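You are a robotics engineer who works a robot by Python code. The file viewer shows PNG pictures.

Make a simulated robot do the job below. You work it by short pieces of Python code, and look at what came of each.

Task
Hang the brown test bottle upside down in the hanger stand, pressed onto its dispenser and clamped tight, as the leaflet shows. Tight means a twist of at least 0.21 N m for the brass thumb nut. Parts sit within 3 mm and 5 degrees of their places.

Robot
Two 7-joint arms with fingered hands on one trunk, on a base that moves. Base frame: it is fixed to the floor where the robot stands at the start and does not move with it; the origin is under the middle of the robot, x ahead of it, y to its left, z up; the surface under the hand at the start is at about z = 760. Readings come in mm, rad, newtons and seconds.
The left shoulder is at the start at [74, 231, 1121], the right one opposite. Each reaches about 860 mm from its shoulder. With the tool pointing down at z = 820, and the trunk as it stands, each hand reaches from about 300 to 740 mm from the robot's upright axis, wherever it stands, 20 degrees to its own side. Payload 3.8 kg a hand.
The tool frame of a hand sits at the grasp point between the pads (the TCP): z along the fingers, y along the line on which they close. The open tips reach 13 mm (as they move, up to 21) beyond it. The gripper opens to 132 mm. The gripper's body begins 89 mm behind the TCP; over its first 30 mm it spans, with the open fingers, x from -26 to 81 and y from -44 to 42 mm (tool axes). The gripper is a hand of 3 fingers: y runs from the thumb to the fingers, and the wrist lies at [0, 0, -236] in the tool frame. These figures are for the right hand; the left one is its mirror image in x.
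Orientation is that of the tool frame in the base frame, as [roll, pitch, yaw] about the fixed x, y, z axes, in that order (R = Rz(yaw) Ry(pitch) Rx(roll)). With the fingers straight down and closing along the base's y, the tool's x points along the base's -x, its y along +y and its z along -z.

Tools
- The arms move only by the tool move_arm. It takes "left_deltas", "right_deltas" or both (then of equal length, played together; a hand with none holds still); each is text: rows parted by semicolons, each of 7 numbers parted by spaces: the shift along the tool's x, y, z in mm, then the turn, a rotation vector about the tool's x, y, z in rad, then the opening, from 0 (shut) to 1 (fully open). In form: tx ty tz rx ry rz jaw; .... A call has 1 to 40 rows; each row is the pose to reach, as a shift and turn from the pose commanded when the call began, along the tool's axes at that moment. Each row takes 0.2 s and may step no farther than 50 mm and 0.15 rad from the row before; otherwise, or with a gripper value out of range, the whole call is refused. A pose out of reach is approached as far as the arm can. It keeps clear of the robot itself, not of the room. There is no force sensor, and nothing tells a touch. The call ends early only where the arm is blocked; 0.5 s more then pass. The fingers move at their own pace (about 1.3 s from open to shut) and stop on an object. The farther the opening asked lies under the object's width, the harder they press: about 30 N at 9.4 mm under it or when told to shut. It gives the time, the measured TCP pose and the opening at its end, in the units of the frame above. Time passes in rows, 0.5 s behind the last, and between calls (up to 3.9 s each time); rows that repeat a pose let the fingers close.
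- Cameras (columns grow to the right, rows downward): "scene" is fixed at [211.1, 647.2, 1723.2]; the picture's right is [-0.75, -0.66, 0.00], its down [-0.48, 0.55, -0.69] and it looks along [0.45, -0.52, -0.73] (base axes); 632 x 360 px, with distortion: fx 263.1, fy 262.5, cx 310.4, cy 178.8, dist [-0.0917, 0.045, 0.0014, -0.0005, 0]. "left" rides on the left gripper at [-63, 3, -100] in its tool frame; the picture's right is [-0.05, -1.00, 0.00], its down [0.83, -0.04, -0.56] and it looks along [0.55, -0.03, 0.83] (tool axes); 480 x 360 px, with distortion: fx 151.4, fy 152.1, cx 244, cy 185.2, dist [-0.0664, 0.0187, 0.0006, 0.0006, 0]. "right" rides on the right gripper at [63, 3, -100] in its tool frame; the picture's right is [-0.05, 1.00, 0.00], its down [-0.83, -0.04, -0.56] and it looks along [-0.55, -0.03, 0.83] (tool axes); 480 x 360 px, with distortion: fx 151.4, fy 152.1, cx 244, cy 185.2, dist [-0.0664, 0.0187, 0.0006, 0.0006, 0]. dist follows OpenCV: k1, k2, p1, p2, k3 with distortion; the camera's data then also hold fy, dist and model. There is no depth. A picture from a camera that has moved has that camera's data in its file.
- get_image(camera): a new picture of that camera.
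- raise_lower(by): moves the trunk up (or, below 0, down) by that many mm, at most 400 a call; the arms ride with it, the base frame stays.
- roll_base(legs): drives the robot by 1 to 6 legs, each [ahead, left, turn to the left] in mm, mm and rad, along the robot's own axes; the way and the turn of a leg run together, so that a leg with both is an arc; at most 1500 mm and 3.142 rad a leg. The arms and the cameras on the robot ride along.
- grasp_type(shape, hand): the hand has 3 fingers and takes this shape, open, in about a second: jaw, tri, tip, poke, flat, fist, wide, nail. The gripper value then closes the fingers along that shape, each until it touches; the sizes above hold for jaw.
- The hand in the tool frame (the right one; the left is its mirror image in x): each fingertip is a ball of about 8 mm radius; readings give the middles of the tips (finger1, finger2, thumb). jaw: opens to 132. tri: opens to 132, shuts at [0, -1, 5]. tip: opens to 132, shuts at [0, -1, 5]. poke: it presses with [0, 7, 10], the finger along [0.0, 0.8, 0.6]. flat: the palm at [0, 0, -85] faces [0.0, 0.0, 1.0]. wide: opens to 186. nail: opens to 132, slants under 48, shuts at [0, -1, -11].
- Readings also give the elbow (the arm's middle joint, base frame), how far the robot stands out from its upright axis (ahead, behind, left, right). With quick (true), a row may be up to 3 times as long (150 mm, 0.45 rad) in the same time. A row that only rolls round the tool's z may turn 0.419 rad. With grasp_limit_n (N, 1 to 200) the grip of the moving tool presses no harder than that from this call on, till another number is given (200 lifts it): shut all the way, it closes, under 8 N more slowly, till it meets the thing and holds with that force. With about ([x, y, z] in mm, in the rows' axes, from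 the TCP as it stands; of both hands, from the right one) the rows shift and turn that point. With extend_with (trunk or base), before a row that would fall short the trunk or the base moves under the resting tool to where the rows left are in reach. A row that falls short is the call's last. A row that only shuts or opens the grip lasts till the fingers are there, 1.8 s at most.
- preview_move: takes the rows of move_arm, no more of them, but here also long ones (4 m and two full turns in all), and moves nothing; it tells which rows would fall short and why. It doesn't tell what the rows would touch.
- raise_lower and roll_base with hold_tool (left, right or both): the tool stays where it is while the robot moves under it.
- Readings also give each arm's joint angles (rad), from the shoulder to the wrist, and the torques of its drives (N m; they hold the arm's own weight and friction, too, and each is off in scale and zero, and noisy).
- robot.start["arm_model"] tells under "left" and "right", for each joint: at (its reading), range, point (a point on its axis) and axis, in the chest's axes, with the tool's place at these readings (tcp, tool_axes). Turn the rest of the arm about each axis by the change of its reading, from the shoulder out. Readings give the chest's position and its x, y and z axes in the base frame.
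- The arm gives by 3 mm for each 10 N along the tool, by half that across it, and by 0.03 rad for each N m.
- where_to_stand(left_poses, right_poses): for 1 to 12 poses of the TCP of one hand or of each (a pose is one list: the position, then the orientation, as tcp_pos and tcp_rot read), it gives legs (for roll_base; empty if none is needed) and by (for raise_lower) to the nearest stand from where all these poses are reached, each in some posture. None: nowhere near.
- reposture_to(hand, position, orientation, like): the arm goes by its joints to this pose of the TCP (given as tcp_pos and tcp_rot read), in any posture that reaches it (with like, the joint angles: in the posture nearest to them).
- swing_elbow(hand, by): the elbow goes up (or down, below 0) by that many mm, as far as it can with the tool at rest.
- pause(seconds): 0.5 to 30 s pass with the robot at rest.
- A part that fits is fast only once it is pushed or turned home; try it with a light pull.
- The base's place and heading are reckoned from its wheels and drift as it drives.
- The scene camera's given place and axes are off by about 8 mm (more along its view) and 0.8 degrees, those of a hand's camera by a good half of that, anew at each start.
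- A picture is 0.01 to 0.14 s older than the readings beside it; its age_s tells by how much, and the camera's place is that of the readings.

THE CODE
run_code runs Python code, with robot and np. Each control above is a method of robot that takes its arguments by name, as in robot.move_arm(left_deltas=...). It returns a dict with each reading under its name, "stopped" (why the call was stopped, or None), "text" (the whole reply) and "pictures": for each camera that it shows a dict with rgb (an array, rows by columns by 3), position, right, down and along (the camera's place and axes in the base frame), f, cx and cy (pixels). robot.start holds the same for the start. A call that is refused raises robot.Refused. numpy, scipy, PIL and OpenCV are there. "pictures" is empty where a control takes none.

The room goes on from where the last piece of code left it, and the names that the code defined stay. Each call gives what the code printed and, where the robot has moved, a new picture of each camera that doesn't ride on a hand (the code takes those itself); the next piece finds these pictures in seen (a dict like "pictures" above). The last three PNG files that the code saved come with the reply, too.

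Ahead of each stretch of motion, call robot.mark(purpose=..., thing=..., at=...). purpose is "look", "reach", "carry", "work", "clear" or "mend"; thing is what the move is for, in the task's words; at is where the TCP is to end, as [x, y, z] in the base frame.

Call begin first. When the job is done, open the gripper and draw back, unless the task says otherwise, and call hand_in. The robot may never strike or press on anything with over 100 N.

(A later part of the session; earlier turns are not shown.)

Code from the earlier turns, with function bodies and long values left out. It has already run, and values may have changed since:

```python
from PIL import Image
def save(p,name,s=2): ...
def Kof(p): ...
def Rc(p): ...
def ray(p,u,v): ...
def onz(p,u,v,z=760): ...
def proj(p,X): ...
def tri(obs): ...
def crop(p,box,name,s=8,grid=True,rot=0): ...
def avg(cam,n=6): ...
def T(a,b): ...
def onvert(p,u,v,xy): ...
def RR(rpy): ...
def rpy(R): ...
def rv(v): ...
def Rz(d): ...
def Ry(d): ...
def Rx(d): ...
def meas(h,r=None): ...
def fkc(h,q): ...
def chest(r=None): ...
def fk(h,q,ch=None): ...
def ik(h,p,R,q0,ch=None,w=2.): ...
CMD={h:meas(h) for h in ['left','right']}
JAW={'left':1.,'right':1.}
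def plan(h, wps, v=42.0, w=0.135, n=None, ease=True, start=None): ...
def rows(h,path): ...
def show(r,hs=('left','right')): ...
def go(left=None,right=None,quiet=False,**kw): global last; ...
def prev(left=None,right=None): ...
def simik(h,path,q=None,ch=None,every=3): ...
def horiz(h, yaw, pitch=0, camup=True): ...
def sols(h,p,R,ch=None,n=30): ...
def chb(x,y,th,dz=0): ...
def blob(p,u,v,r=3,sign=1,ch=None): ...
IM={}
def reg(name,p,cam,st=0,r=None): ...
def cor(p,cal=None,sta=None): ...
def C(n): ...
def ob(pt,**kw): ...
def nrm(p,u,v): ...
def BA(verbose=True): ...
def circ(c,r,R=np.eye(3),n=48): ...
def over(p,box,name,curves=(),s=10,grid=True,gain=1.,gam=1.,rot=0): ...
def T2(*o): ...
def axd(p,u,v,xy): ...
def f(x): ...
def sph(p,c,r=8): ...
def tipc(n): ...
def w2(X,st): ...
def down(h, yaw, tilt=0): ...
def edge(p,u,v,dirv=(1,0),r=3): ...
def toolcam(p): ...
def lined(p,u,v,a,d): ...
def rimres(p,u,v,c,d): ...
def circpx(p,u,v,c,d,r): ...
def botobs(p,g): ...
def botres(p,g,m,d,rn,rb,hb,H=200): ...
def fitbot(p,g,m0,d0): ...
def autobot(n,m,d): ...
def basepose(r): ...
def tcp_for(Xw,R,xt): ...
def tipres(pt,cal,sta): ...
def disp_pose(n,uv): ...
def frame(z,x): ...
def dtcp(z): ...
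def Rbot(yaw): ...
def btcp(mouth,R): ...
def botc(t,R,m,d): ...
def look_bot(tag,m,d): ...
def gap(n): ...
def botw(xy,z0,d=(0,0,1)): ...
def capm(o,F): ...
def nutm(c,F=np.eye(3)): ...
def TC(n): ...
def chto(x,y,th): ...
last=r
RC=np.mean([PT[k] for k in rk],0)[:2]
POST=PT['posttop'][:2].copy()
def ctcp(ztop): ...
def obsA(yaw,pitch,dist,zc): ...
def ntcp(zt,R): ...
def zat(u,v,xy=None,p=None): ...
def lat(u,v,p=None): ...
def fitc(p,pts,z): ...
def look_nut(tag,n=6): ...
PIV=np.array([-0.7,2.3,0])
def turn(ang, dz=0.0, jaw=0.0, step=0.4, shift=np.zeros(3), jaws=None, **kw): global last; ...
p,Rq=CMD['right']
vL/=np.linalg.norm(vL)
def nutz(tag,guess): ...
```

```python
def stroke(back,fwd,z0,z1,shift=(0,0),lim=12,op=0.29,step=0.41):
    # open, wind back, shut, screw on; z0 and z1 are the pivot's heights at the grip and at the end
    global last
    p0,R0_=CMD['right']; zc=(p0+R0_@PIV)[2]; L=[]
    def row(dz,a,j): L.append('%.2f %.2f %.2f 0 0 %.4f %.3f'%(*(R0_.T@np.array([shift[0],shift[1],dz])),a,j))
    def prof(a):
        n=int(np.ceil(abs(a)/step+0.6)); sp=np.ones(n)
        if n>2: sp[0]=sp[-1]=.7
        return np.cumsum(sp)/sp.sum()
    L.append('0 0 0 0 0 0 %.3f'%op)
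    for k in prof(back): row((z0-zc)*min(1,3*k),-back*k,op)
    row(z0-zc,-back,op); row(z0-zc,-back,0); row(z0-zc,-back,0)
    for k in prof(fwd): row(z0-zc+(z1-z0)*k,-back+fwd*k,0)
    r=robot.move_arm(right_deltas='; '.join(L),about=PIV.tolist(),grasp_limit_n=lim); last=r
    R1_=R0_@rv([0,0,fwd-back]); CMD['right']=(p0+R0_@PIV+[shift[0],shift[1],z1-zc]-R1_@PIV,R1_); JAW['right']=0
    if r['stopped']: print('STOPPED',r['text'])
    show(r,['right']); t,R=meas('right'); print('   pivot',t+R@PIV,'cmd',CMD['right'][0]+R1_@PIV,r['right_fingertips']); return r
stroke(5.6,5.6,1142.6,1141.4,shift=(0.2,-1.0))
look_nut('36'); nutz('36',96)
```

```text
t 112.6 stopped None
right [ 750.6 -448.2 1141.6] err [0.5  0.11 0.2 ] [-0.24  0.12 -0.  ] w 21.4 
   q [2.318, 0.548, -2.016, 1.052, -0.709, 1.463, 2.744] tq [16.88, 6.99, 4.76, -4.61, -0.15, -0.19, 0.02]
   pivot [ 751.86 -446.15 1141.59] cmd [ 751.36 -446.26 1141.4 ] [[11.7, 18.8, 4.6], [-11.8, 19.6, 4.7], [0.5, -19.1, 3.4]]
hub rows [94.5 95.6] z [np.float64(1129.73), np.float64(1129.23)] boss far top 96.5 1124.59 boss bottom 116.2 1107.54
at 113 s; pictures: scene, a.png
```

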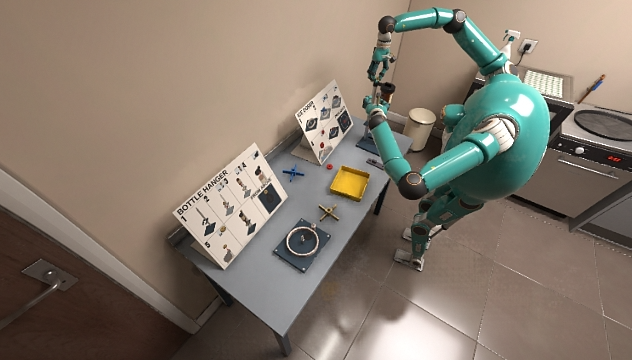

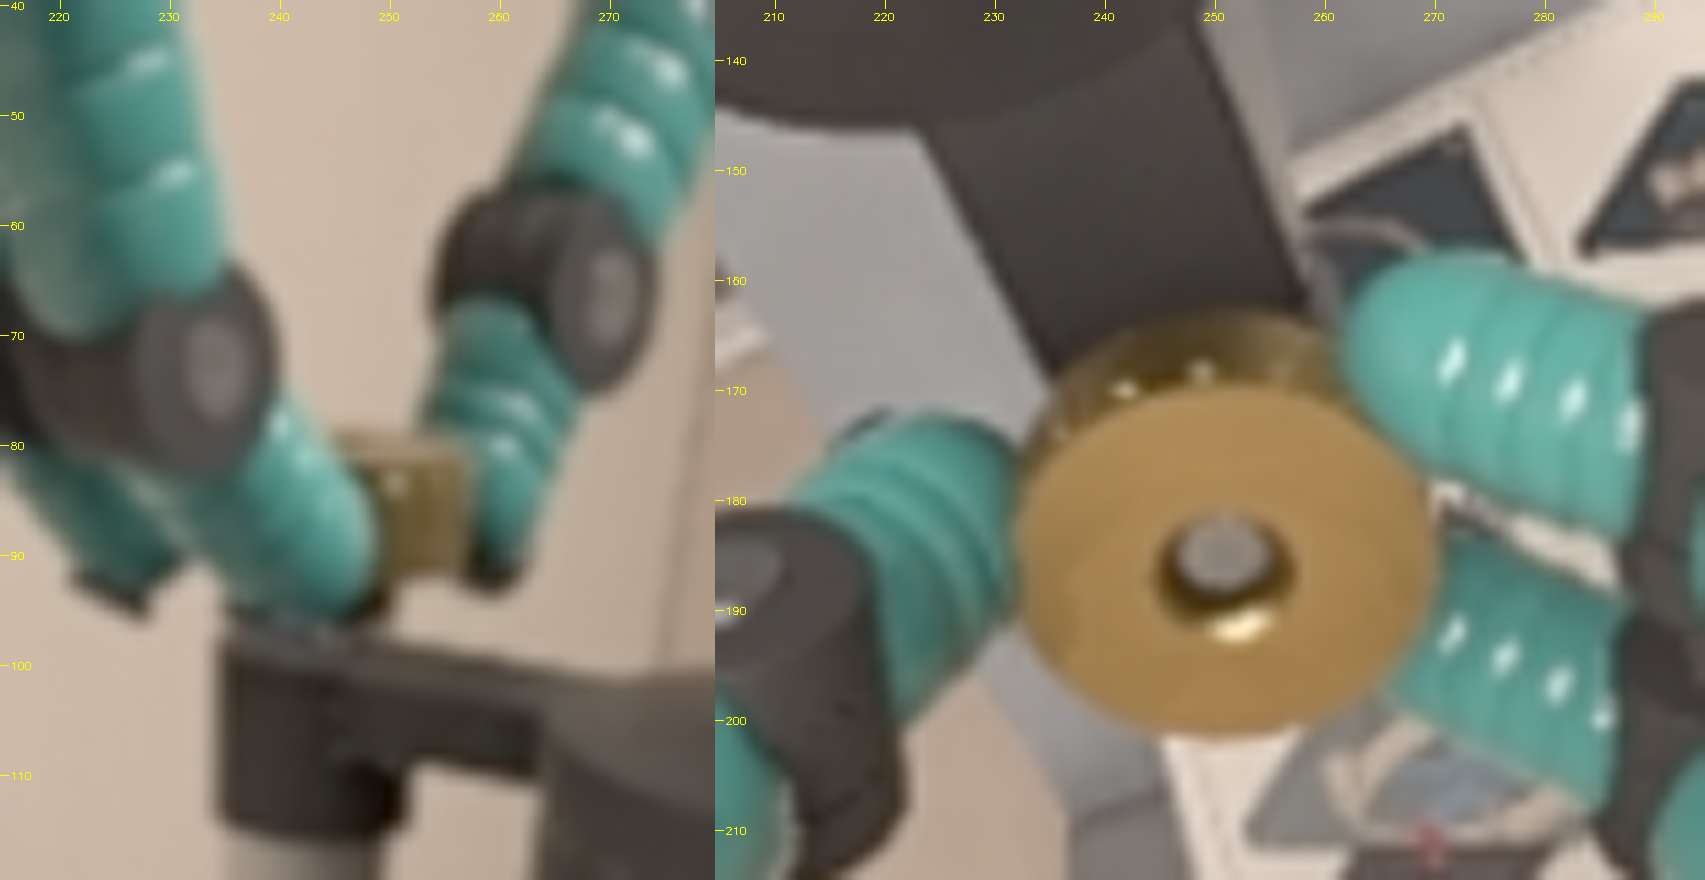

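```python
def disc_row(tag):
    n='L'+tag; e=edge(IM[n],253.5,92.5+ (int(tag)-36)*1.0,(0,1),r=2.2); ref=edge(IM[n],256.5,109,(0,1),r=2); print('disc bottom row',round(e[1],2),'arm bottom row',round(ref[1],2),'diff',round(ref[1]-e[1],2))
disc_row('35'); disc_row('36')
for tag in ('37','38'):
    r=stroke(5.6,5.6,1141.9,1140.7,shift=(0.3,0.15) if tag=='37' else (0,0))
    look_nut(tag); disc_row(tag)
    if r['stopped'] or abs(r['right_joint torques'][6])>0.16: break
```

```text
disc bottom row 91.2 arm bottom row 109.7 diff 18.5
disc bottom row 92.3 arm bottom row 109.9 diff 17.6
t 122.4 stopped None
right [ 750.8 -447.7 1141.6] err [0.4  0.46 0.9 ] [ 0.23 -0.18 -0.17] w 21.4 
   q [2.316, 0.564, -1.995, 1.072, -0.726, 1.454, 2.761] tq [14.93, 5.36, 3.74, -2.56, 0.15, 0.51, 0.09]
   pivot [ 752.06 -445.65 1141.61] cmd [ 751.66 -446.11 1140.7 ] [[12.2, 18.3, 4.7], [-13.3, 19.9, 6.1], [0.5, -19.1, 3.4]]
disc bottom row 93.2 arm bottom row 109.8 diff 16.6
t 131.5 stopped None
right [ 749.5 -448.1 1140.9] err [-0.9   0.06  0.2 ] [-0.25  0.07 -0.12] w 22.4 
   q [2.33, 0.553, -2.014, 1.061, -0.709, 1.461, 2.754] tq [16.51, 4.93, 5.32, -4.14, 0.4, -0.1, 0.01]
   pivot [ 750.76 -446.05 1140.89] cmd [ 751.66 -446.11 1140.7 ] [[12.2, 18.3, 4.7], [-12.1, 20.1, 4.9], [0.5, -19.1, 3.4]]
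disc bottom row 94.7 arm bottom row 110.0 diff 15.3
at 132 s; pictures: scene, a.png
```

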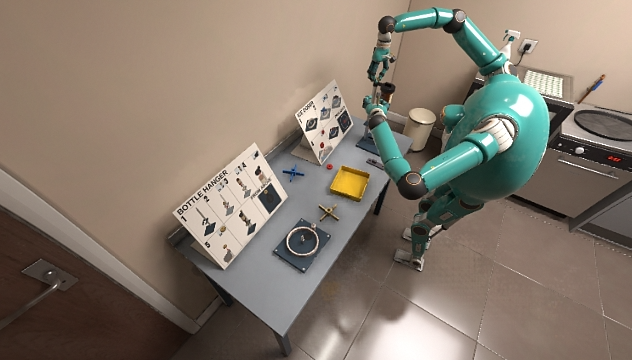

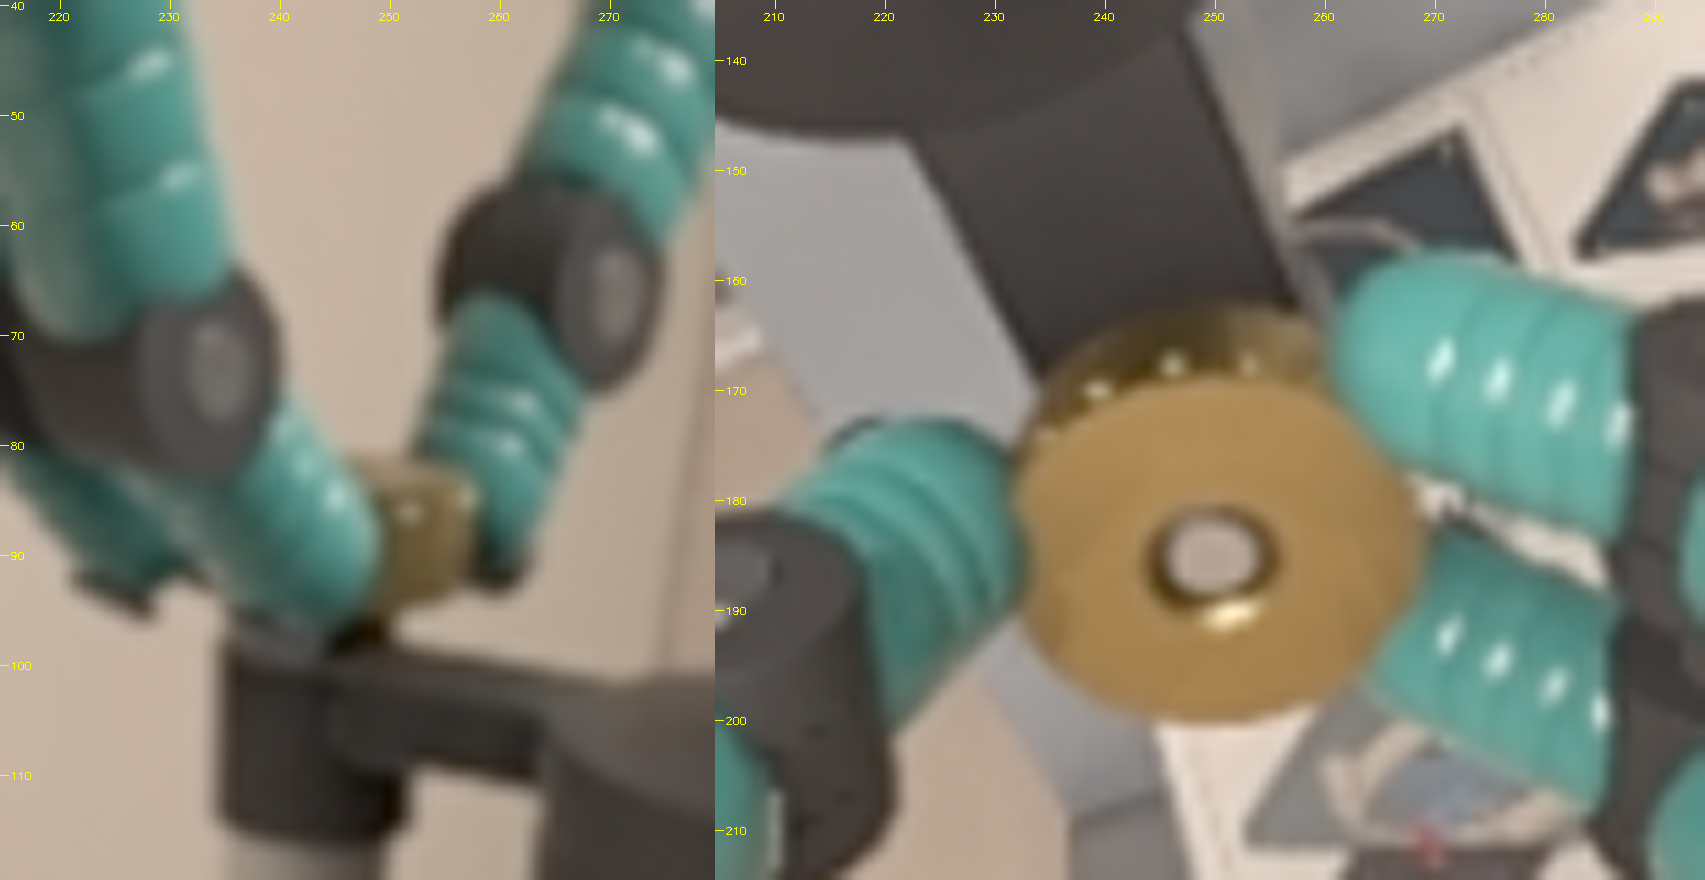

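```python
r=stroke(5.6,3.6,1141.2,1140.5,shift=(-0.2,0))
look_nut('39')
if not r['stopped'] and abs(r['right_joint torques'][6])<0.16:
    r=turn(2.0,dz=0.4,step=0.36); look_nut('40'); 
    e=edge(IM['L40'],253.5,95.7,(0,1),r=2); ref=edge(IM['L40'],256.5,109.5,(0,1),r=2); print(e,ref,ref[1]-e[1])
```

```text
t 139.5 stopped None
right [ 753.1 -446.3 1139. ] err [-0.74  0.1  -1.5 ] [-0.04 -0.1  -0.39] w 22.4 
   q [2.161, 0.586, -1.688, 1.04, -0.99, 1.588, 0.859] tq [16.74, 4.93, 5.65, -1.31, 0.8, 0.18, 0.11]
   pivot [ 750.72 -445.99 1139.  ] cmd [ 751.46 -446.11 1140.5 ] [[12.2, 18.3, 4.7], [-12.1, 19.4, 4.8], [0.5, -19.1, 3.4]]
t 141.3 stopped None
right [ 748.8 -449.4 1139.3] err [-1.4  -1.24 -0.8 ] [-0.03  0.01 -0.12] w 22.1 
   q [2.304, 0.557, -1.99, 1.063, -0.731, 1.461, 2.761] tq [15.68, 5.36, 5.11, -3.24, 0.45, 0.02, 0.06]
   pivot [ 750.06 -447.35 1139.3 ] cmd [ 751.46 -446.11 1140.1 ]
(np.float64(253.5), np.float64(95.2)) (np.float64(256.5), np.float64(109.8)) 14.599999999999994
at 141 s; pictures: scene, a.png
```

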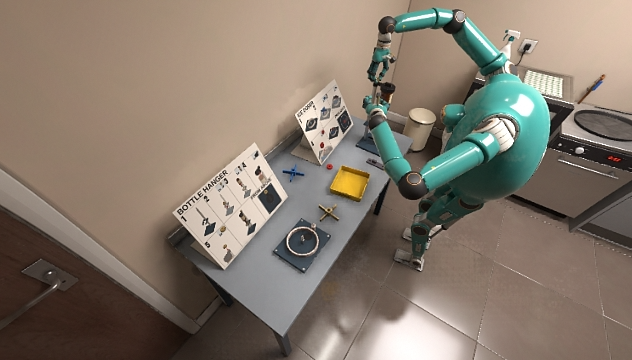

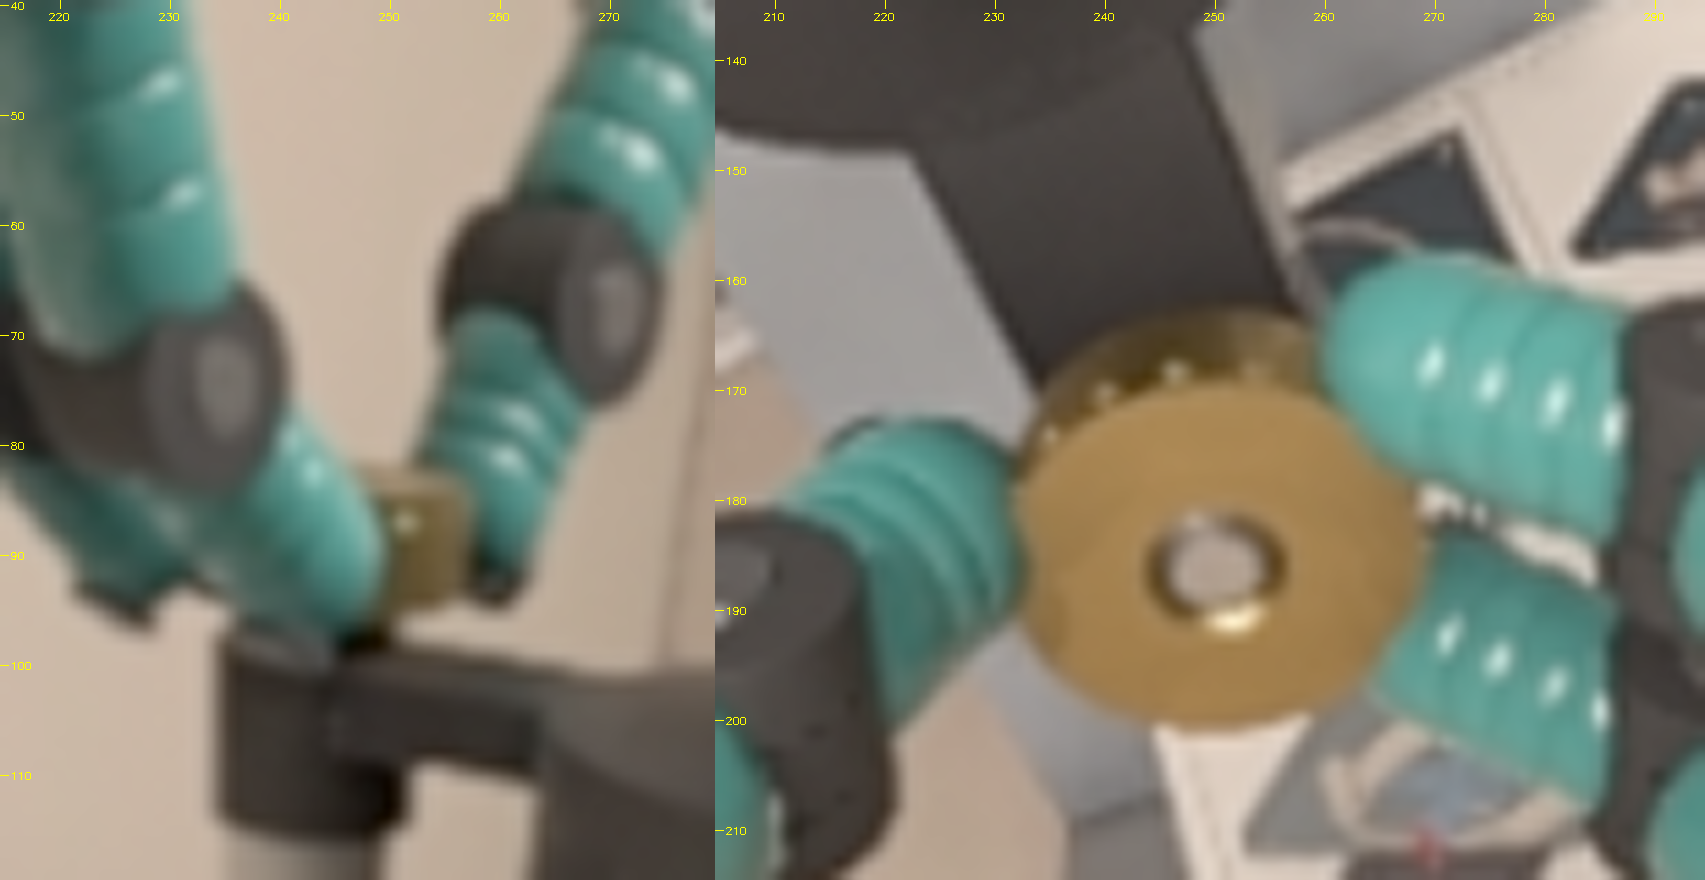

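```python
r=stroke(5.6,2.6,1141.2,1140.7,shift=(0,0))
look_nut('41')
if not r['stopped'] and abs(r['right_joint torques'][6])<0.16:
    r=turn(1.5,dz=0.3,step=0.36); look_nut('42')
```

```text
t 148.8 stopped None
right [ 760.2 -447.3 1140.8] err [ 7.21 -3.04  0.1 ] [-0.02 -0.43 -0.28] w 18.8 
   q [2.094, 0.579, -1.541, 1.021, -1.119, 1.656, -0.115] tq [17.85, 1.24, 7.88, 1.96, 3.22, 1.05, 0.35]
   pivot [ 758.66 -449.14 1140.79] cmd [ 751.46 -446.11 1140.7 ] [[11.9, 8.8, 3.2], [-12.3, 22.1, 7.1], [0.3, -16.8, 2.7]]
at 149 s; pictures: scene, a.png
```

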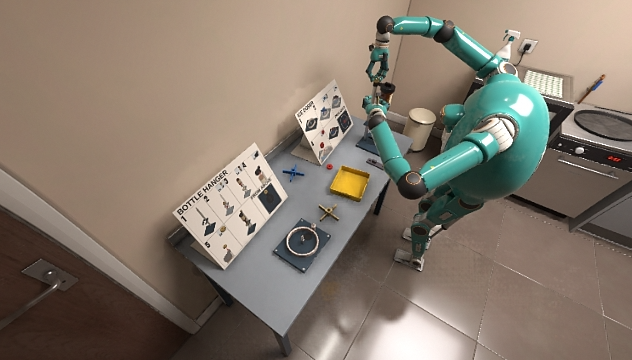

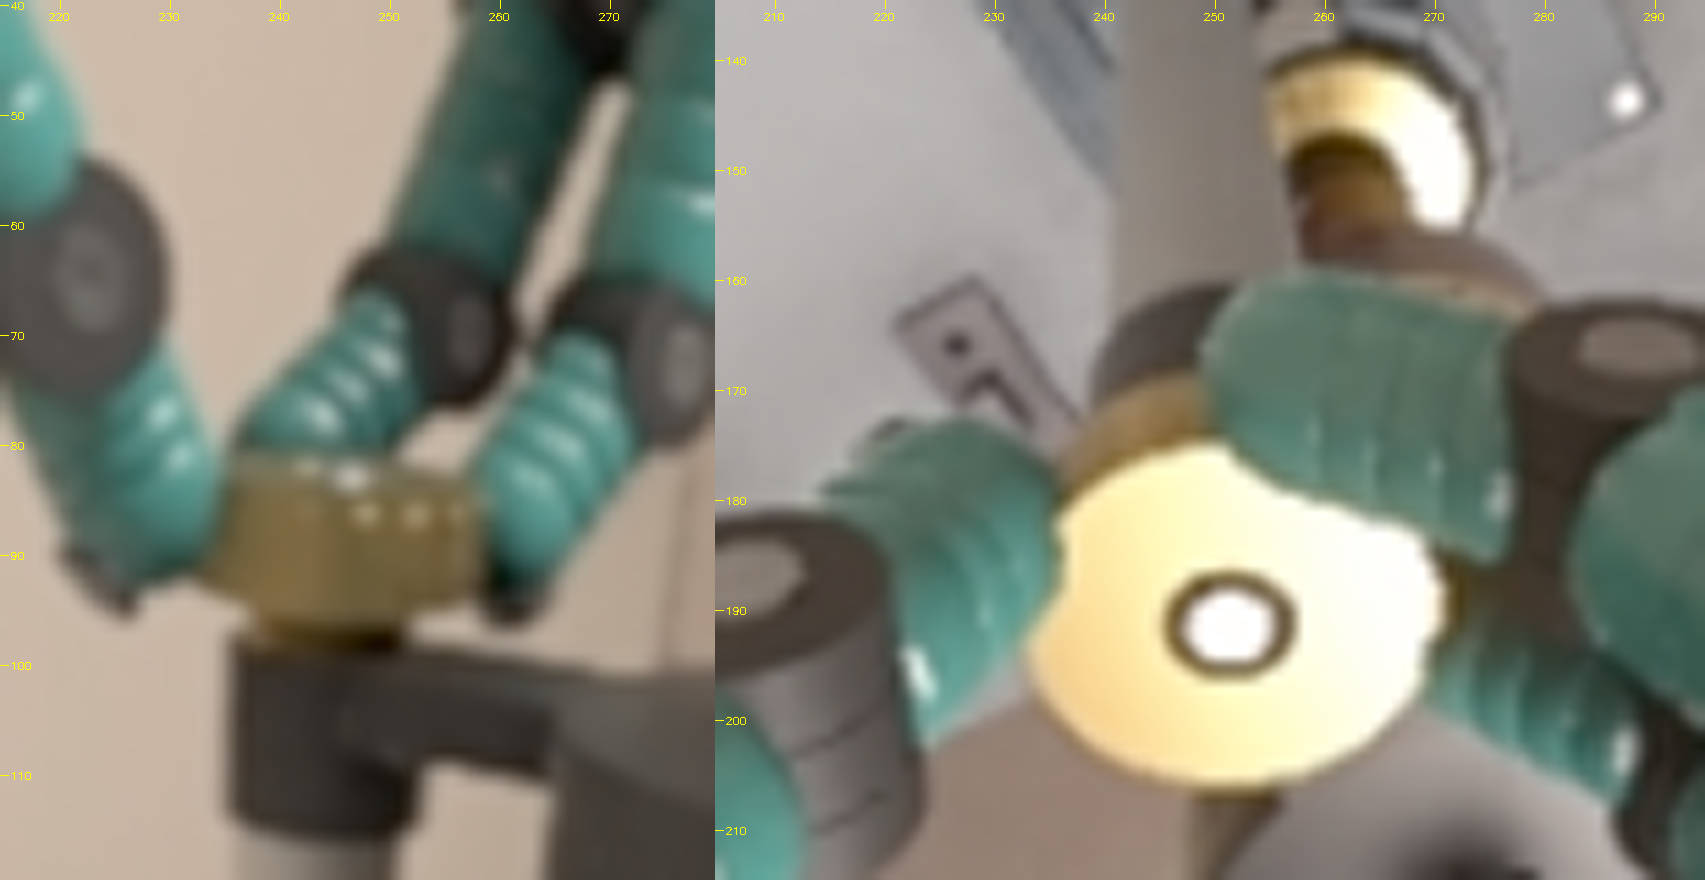

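```python
robot.mark(purpose='work',thing='brass thumb nut',at=[751,-446,1139])
p0,R0_=CMD['right']
go(right=[(p0,R0_,0.31)])
turn(-0.65,dz=1.9,jaw=0.31,shift=np.array([-0.3,-0.1,0]))
look_nut('42')
```

```text
t 150.3 stopped None
right [ 751.2 -444.4 1142.7] err [-1.79 -0.14  2.  ] [-0.18 -0.05 -0.05] w 41.2 
   q [2.096, 0.578, -1.539, 1.031, -1.11, 1.658, -0.106] tq [16.71, 5.82, 5.68, -1.91, 0.04, 0.03, -0.01]
t 151.4 stopped None
right [ 751.9 -442.9 1138.8] err [0.64 0.9  0.  ] [-0.09 -0.02 -0.05] w 41.1 
   q [2.068, 0.578, -1.494, 1.037, -1.148, 1.676, -0.744] tq [17.19, 6.13, 6.07, -1.3, 0.06, 0.09, 0.1]
   pivot [ 751.8 -445.3 1138.8] cmd [ 751.16 -446.21 1138.8 ]
at 151 s; pictures: scene, a.png
```

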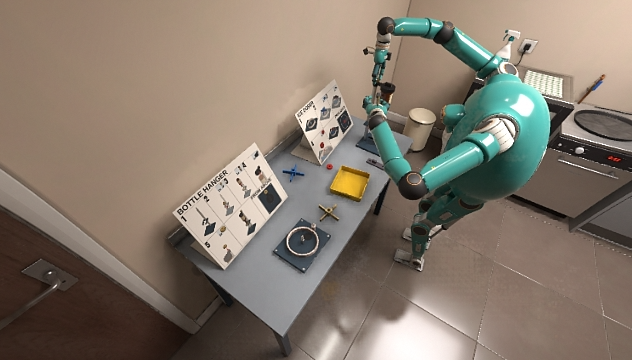

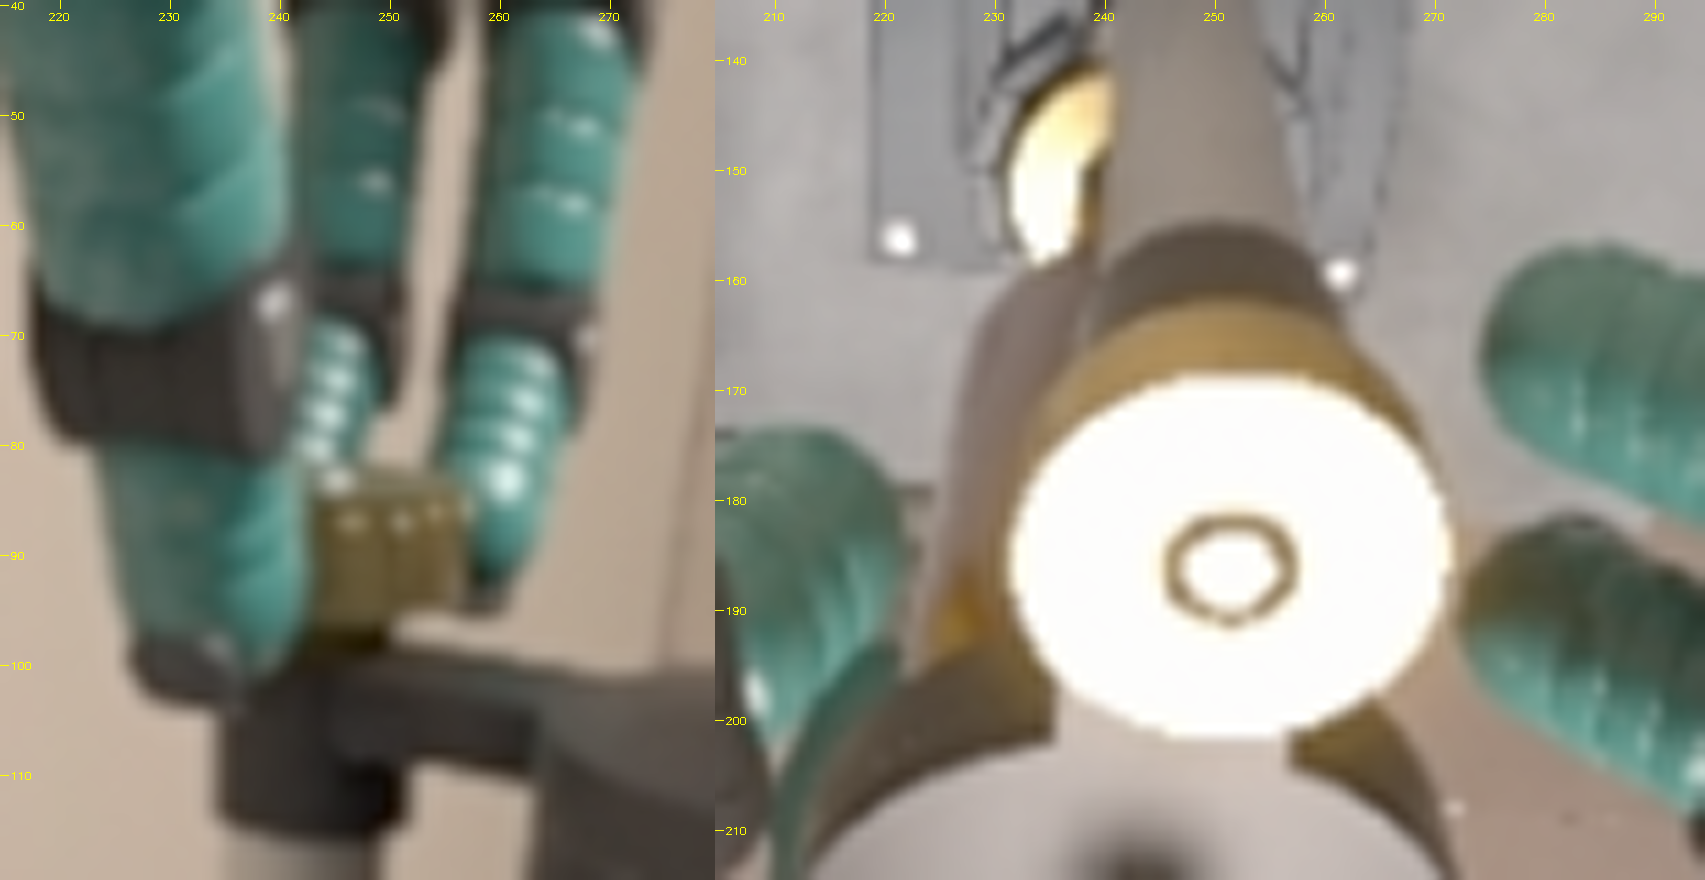

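```python
p0,R0_=CMD['right']
go(right=[(p0,R0_,0.),(p0,R0_,0.),(p0,R0_,0.)],grasp_limit_n=30); print(last['right_fingertips'])
look_nut('43',3)
for i in range(3):
    r=turn(0.07); print(r['right_fingertips'])
    if r['stopped'] or r['right_joint torques'][6]>0.40: break
look_nut('44')
```

```text
t 153.7 stopped None
right [ 752.  -443.3 1138.8] err [0.74 0.5  0.  ] [-0.14 -0.04 -0.05] w 23.9 
   q [2.07, 0.579, -1.494, 1.038, -1.148, 1.676, -0.744] tq [17.87, 5.86, 6.48, -1.93, 0.02, -0.18, 0.14]
[[12.2, 18.2, 4.7], [-12.7, 18.8, 5.9], [-0.8, -17.0, 3.3]]
t 154.8 stopped None
right [ 752.3 -443.2 1138.9] err [0.87 0.62 0.1 ] [-0.32 -0.06  0.07] w 23.9 
   q [2.073, 0.576, -1.501, 1.035, -1.145, 1.676, -0.677] tq [18.19, 5.55, 7.01, -1.54, 0.49, -0.2, 0.16]
   pivot [ 752.04 -445.59 1138.91] cmd [ 751.16 -446.21 1138.8 ]
[[12.2, 18.2, 4.7], [-12.7, 18.8, 5.9], [-0.8, -17.0, 3.3]]
t 155.3 stopped None
right [ 752.  -443.4 1138.2] err [ 0.41  0.44 -0.6 ] [-0.43 -0.05  0.24] w 23.2 
   q [2.075, 0.574, -1.506, 1.03, -1.141, 1.674, -0.614] tq [18.68, 4.18, 6.95, -1.38, 1.01, 0.01, 0.16]
   pivot [ 751.58 -445.77 1138.22] cmd [ 751.16 -446.21 1138.8 ]
[[12.1, 17.1, 3.3], [-12.0, 20.6, 5.2], [-0.8, -17.0, 3.3]]
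t 156.0 stopped None
right [ 752.5 -443.7 1138.3] err [ 0.74  0.18 -0.5 ] [-0.15 -0.06  0.07] w 23.0 
   q [2.077, 0.579, -1.51, 1.033, -1.134, 1.669, -0.543] tq [18.52, 4.68, 6.96, -0.19, 1.39, 0.43, 0.24]
   pivot [ 751.9  -446.03 1138.31] cmd [ 751.16 -446.21 1138.8 ]
[[12.5, 16.2, 3.4], [-12.0, 20.6, 5.2], [-0.8, -17.0, 3.3]]
at 156 s; pictures: scene, a.png
```

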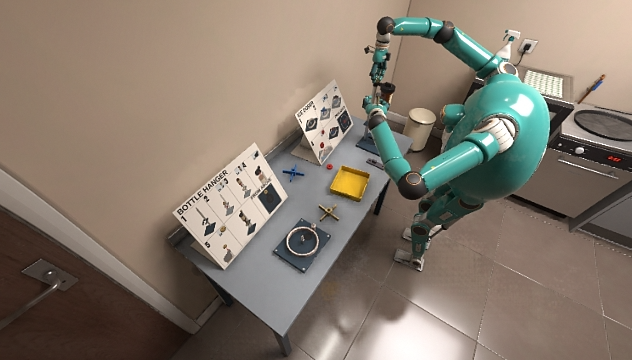

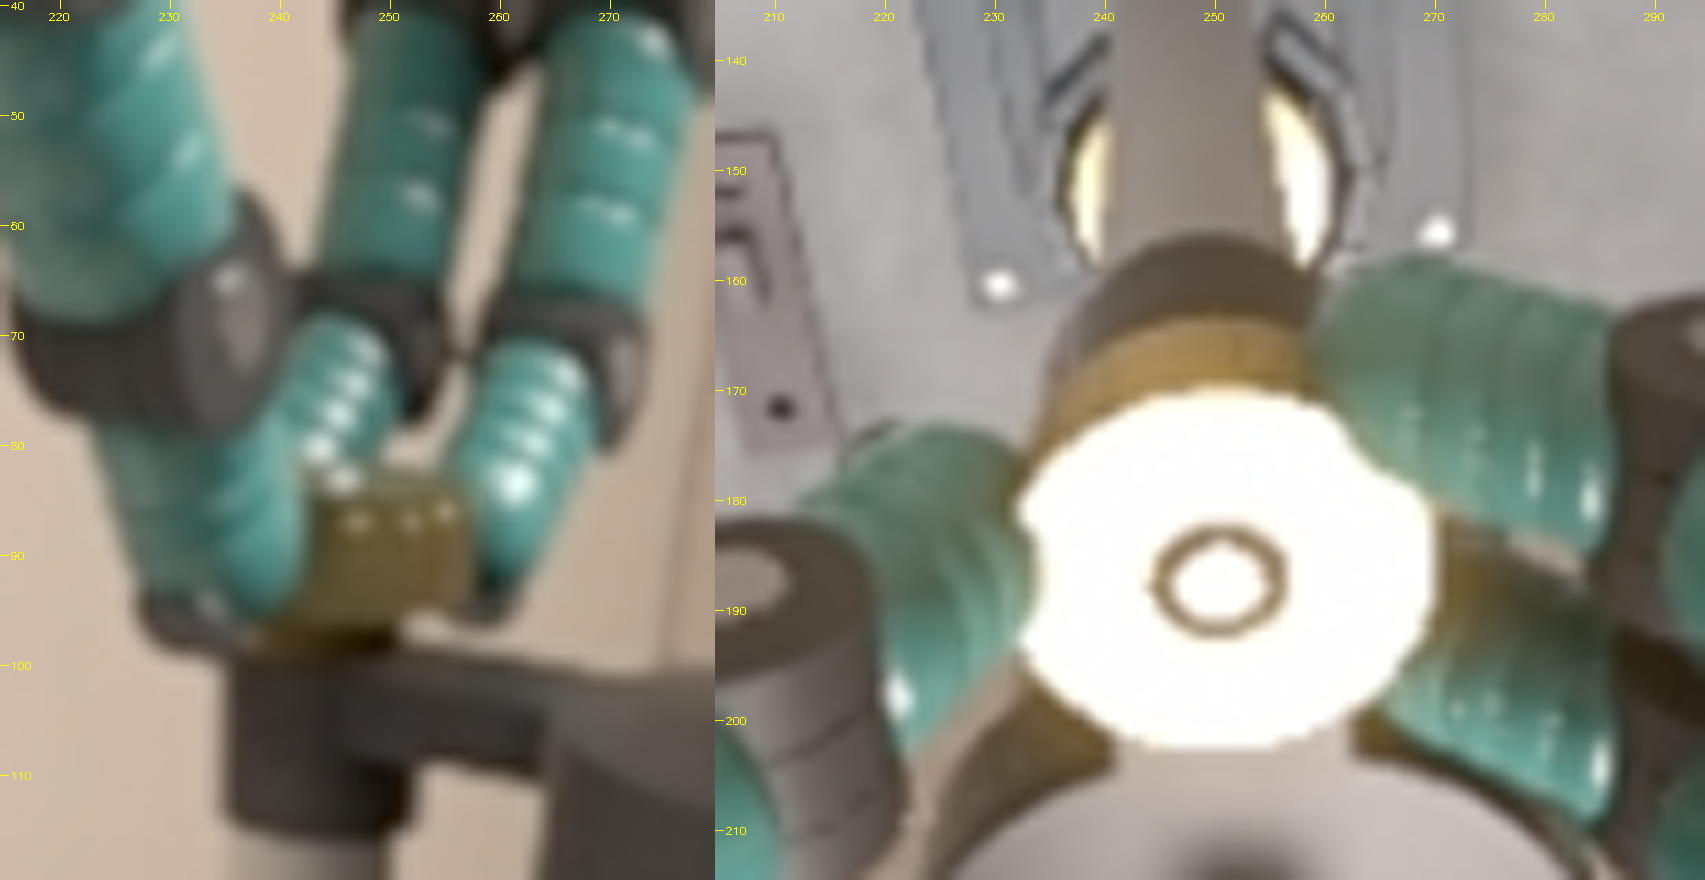

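```python
for i in range(4):
    r=turn(0.08); print(r['right_fingertips'])
    t,R=meas('right')
    if r['stopped'] or r['right_joint torques'][6]>0.40 or np.linalg.norm(t-CMD['right'][0])>5: break
look_nut('45')
```

```text
t 156.6 stopped None
right [ 753.8 -444.7 1138.4] err [ 1.86 -0.77 -0.4 ] [ 0.08 -0.29  0.41] w 23.2 
   q [2.08, 0.581, -1.517, 1.038, -1.133, 1.662, -0.468] tq [18.5, 3.62, 7.27, -0.58, 1.55, 0.52, 0.33]
   pivot [ 753.03 -446.98 1138.39] cmd [ 751.16 -446.21 1138.8 ]
[[12.5, 16.2, 3.4], [-12.0, 20.6, 5.2], [-0.8, -17.0, 3.3]]
t 157.3 stopped None
right [ 754.6 -443.3 1139.4] err [2.48 0.7  0.6 ] [ 0.02 -0.12  0.24] w 23.2 
   q [2.082, 0.578, -1.524, 1.03, -1.126, 1.662, -0.391] tq [18.29, 4.0, 7.44, 0.23, 1.8, 0.38, 0.32]
   pivot [ 753.65 -445.51 1139.4 ] cmd [ 751.16 -446.21 1138.8 ]
[[11.8, 14.3, 4.1], [-12.0, 20.6, 5.2], [-0.8, -17.0, 3.3]]
t 157.9 stopped None
right [ 755.  -443.6 1139.5] err [2.71 0.49 0.7 ] [-0.06 -0.45  0.53] w 23.2 
   q [2.087, 0.581, -1.532, 1.037, -1.124, 1.655, -0.314] tq [19.03, 4.34, 7.66, -0.18, 1.7, 0.32, 0.39]
   pivot [ 753.88 -445.73 1139.49] cmd [ 751.16 -446.21 1138.8 ]
[[11.8, 14.3, 4.1], [-12.0, 20.6, 5.2], [-0.8, -17.0, 3.3]]
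t 158.5 stopped None
right [ 754.7 -444.9 1138.9] err [ 2.24 -0.71  0.1 ] [-0.04 -0.28  0.3 ] w 23.2 
   q [2.091, 0.581, -1.539, 1.031, -1.115, 1.653, -0.234] tq [18.66, 3.54, 8.63, 0.02, 2.18, 0.3, 0.42]
   pivot [ 753.41 -446.93 1138.9 ] cmd [ 751.16 -446.21 1138.8 ]
[[11.8, 14.3, 4.1], [-12.0, 20.6, 5.2], [-0.8, -17.0, 3.3]]
at 158 s; pictures: scene, a.png
```

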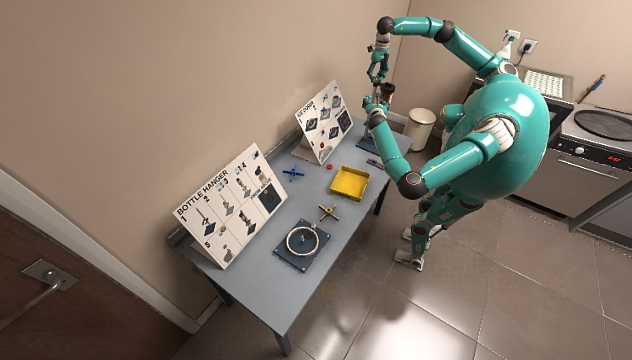

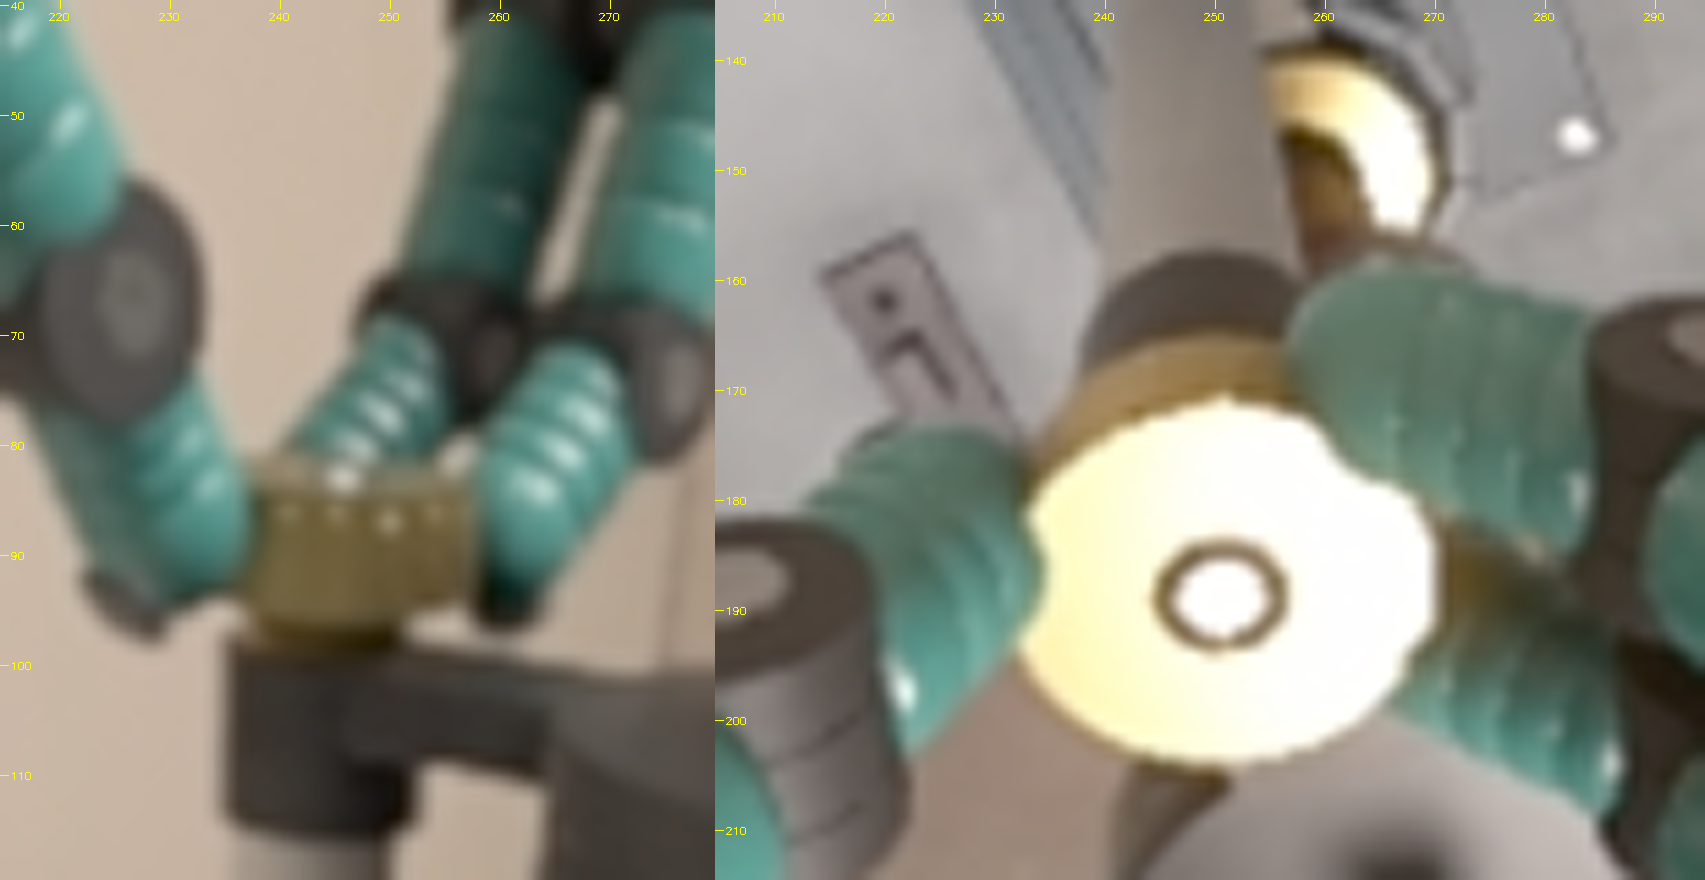

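```python
p0,R0_=CMD['right']
robot.mark(purpose='clear',thing='brass thumb nut',at=[640,-620,1190])
go(right=[(p0,R0_,0.33)],quiet=True)
go(right=plan('right',[(p0+[0,0,45],R0_,0.4),([700,-545,1195],R0_,0.75),([640,-620,1190],R0_,1.0)],v=35))
R46=reg('R46',avg('right',6),'right',3); L46=reg('L46',avg('left',10),'left',3)
cs=[circ([*RC,1124],35),circ([*POST,1140.2],15.2),circ([*RC,915.5],26),circ([*RC,1106.5],35)]
a=over(C('L46'),(205,65,345,300),None,[],5,gam=.8); b=over(C('L46'),(205,65,345,300),None,cs,5,gam=.8)
Image.fromarray(np.hstack([a,b])).save('a.png')
over(C('R46'),(0,0,300,260),'b.png',[],4,gam=.8)
S4=avg('scene',8); crop(S4,(150,50,440,345),'c.png',4,False)
```

```text
t 162.7 stopped None
right [ 638.5 -620.2 1190.6] err [-1.5 -0.2  0.6] [ 0.02 -0.06 -0.33] w 128.7 
   q [2.155, 1.244, -1.456, 1.834, -1.002, 1.698, -0.035] tq [11.16, 0.7, 6.13, -2.49, 0.1, 0.1, -0.02]
at 163 s; pictures: scene, a.png, b.png, c.png
```

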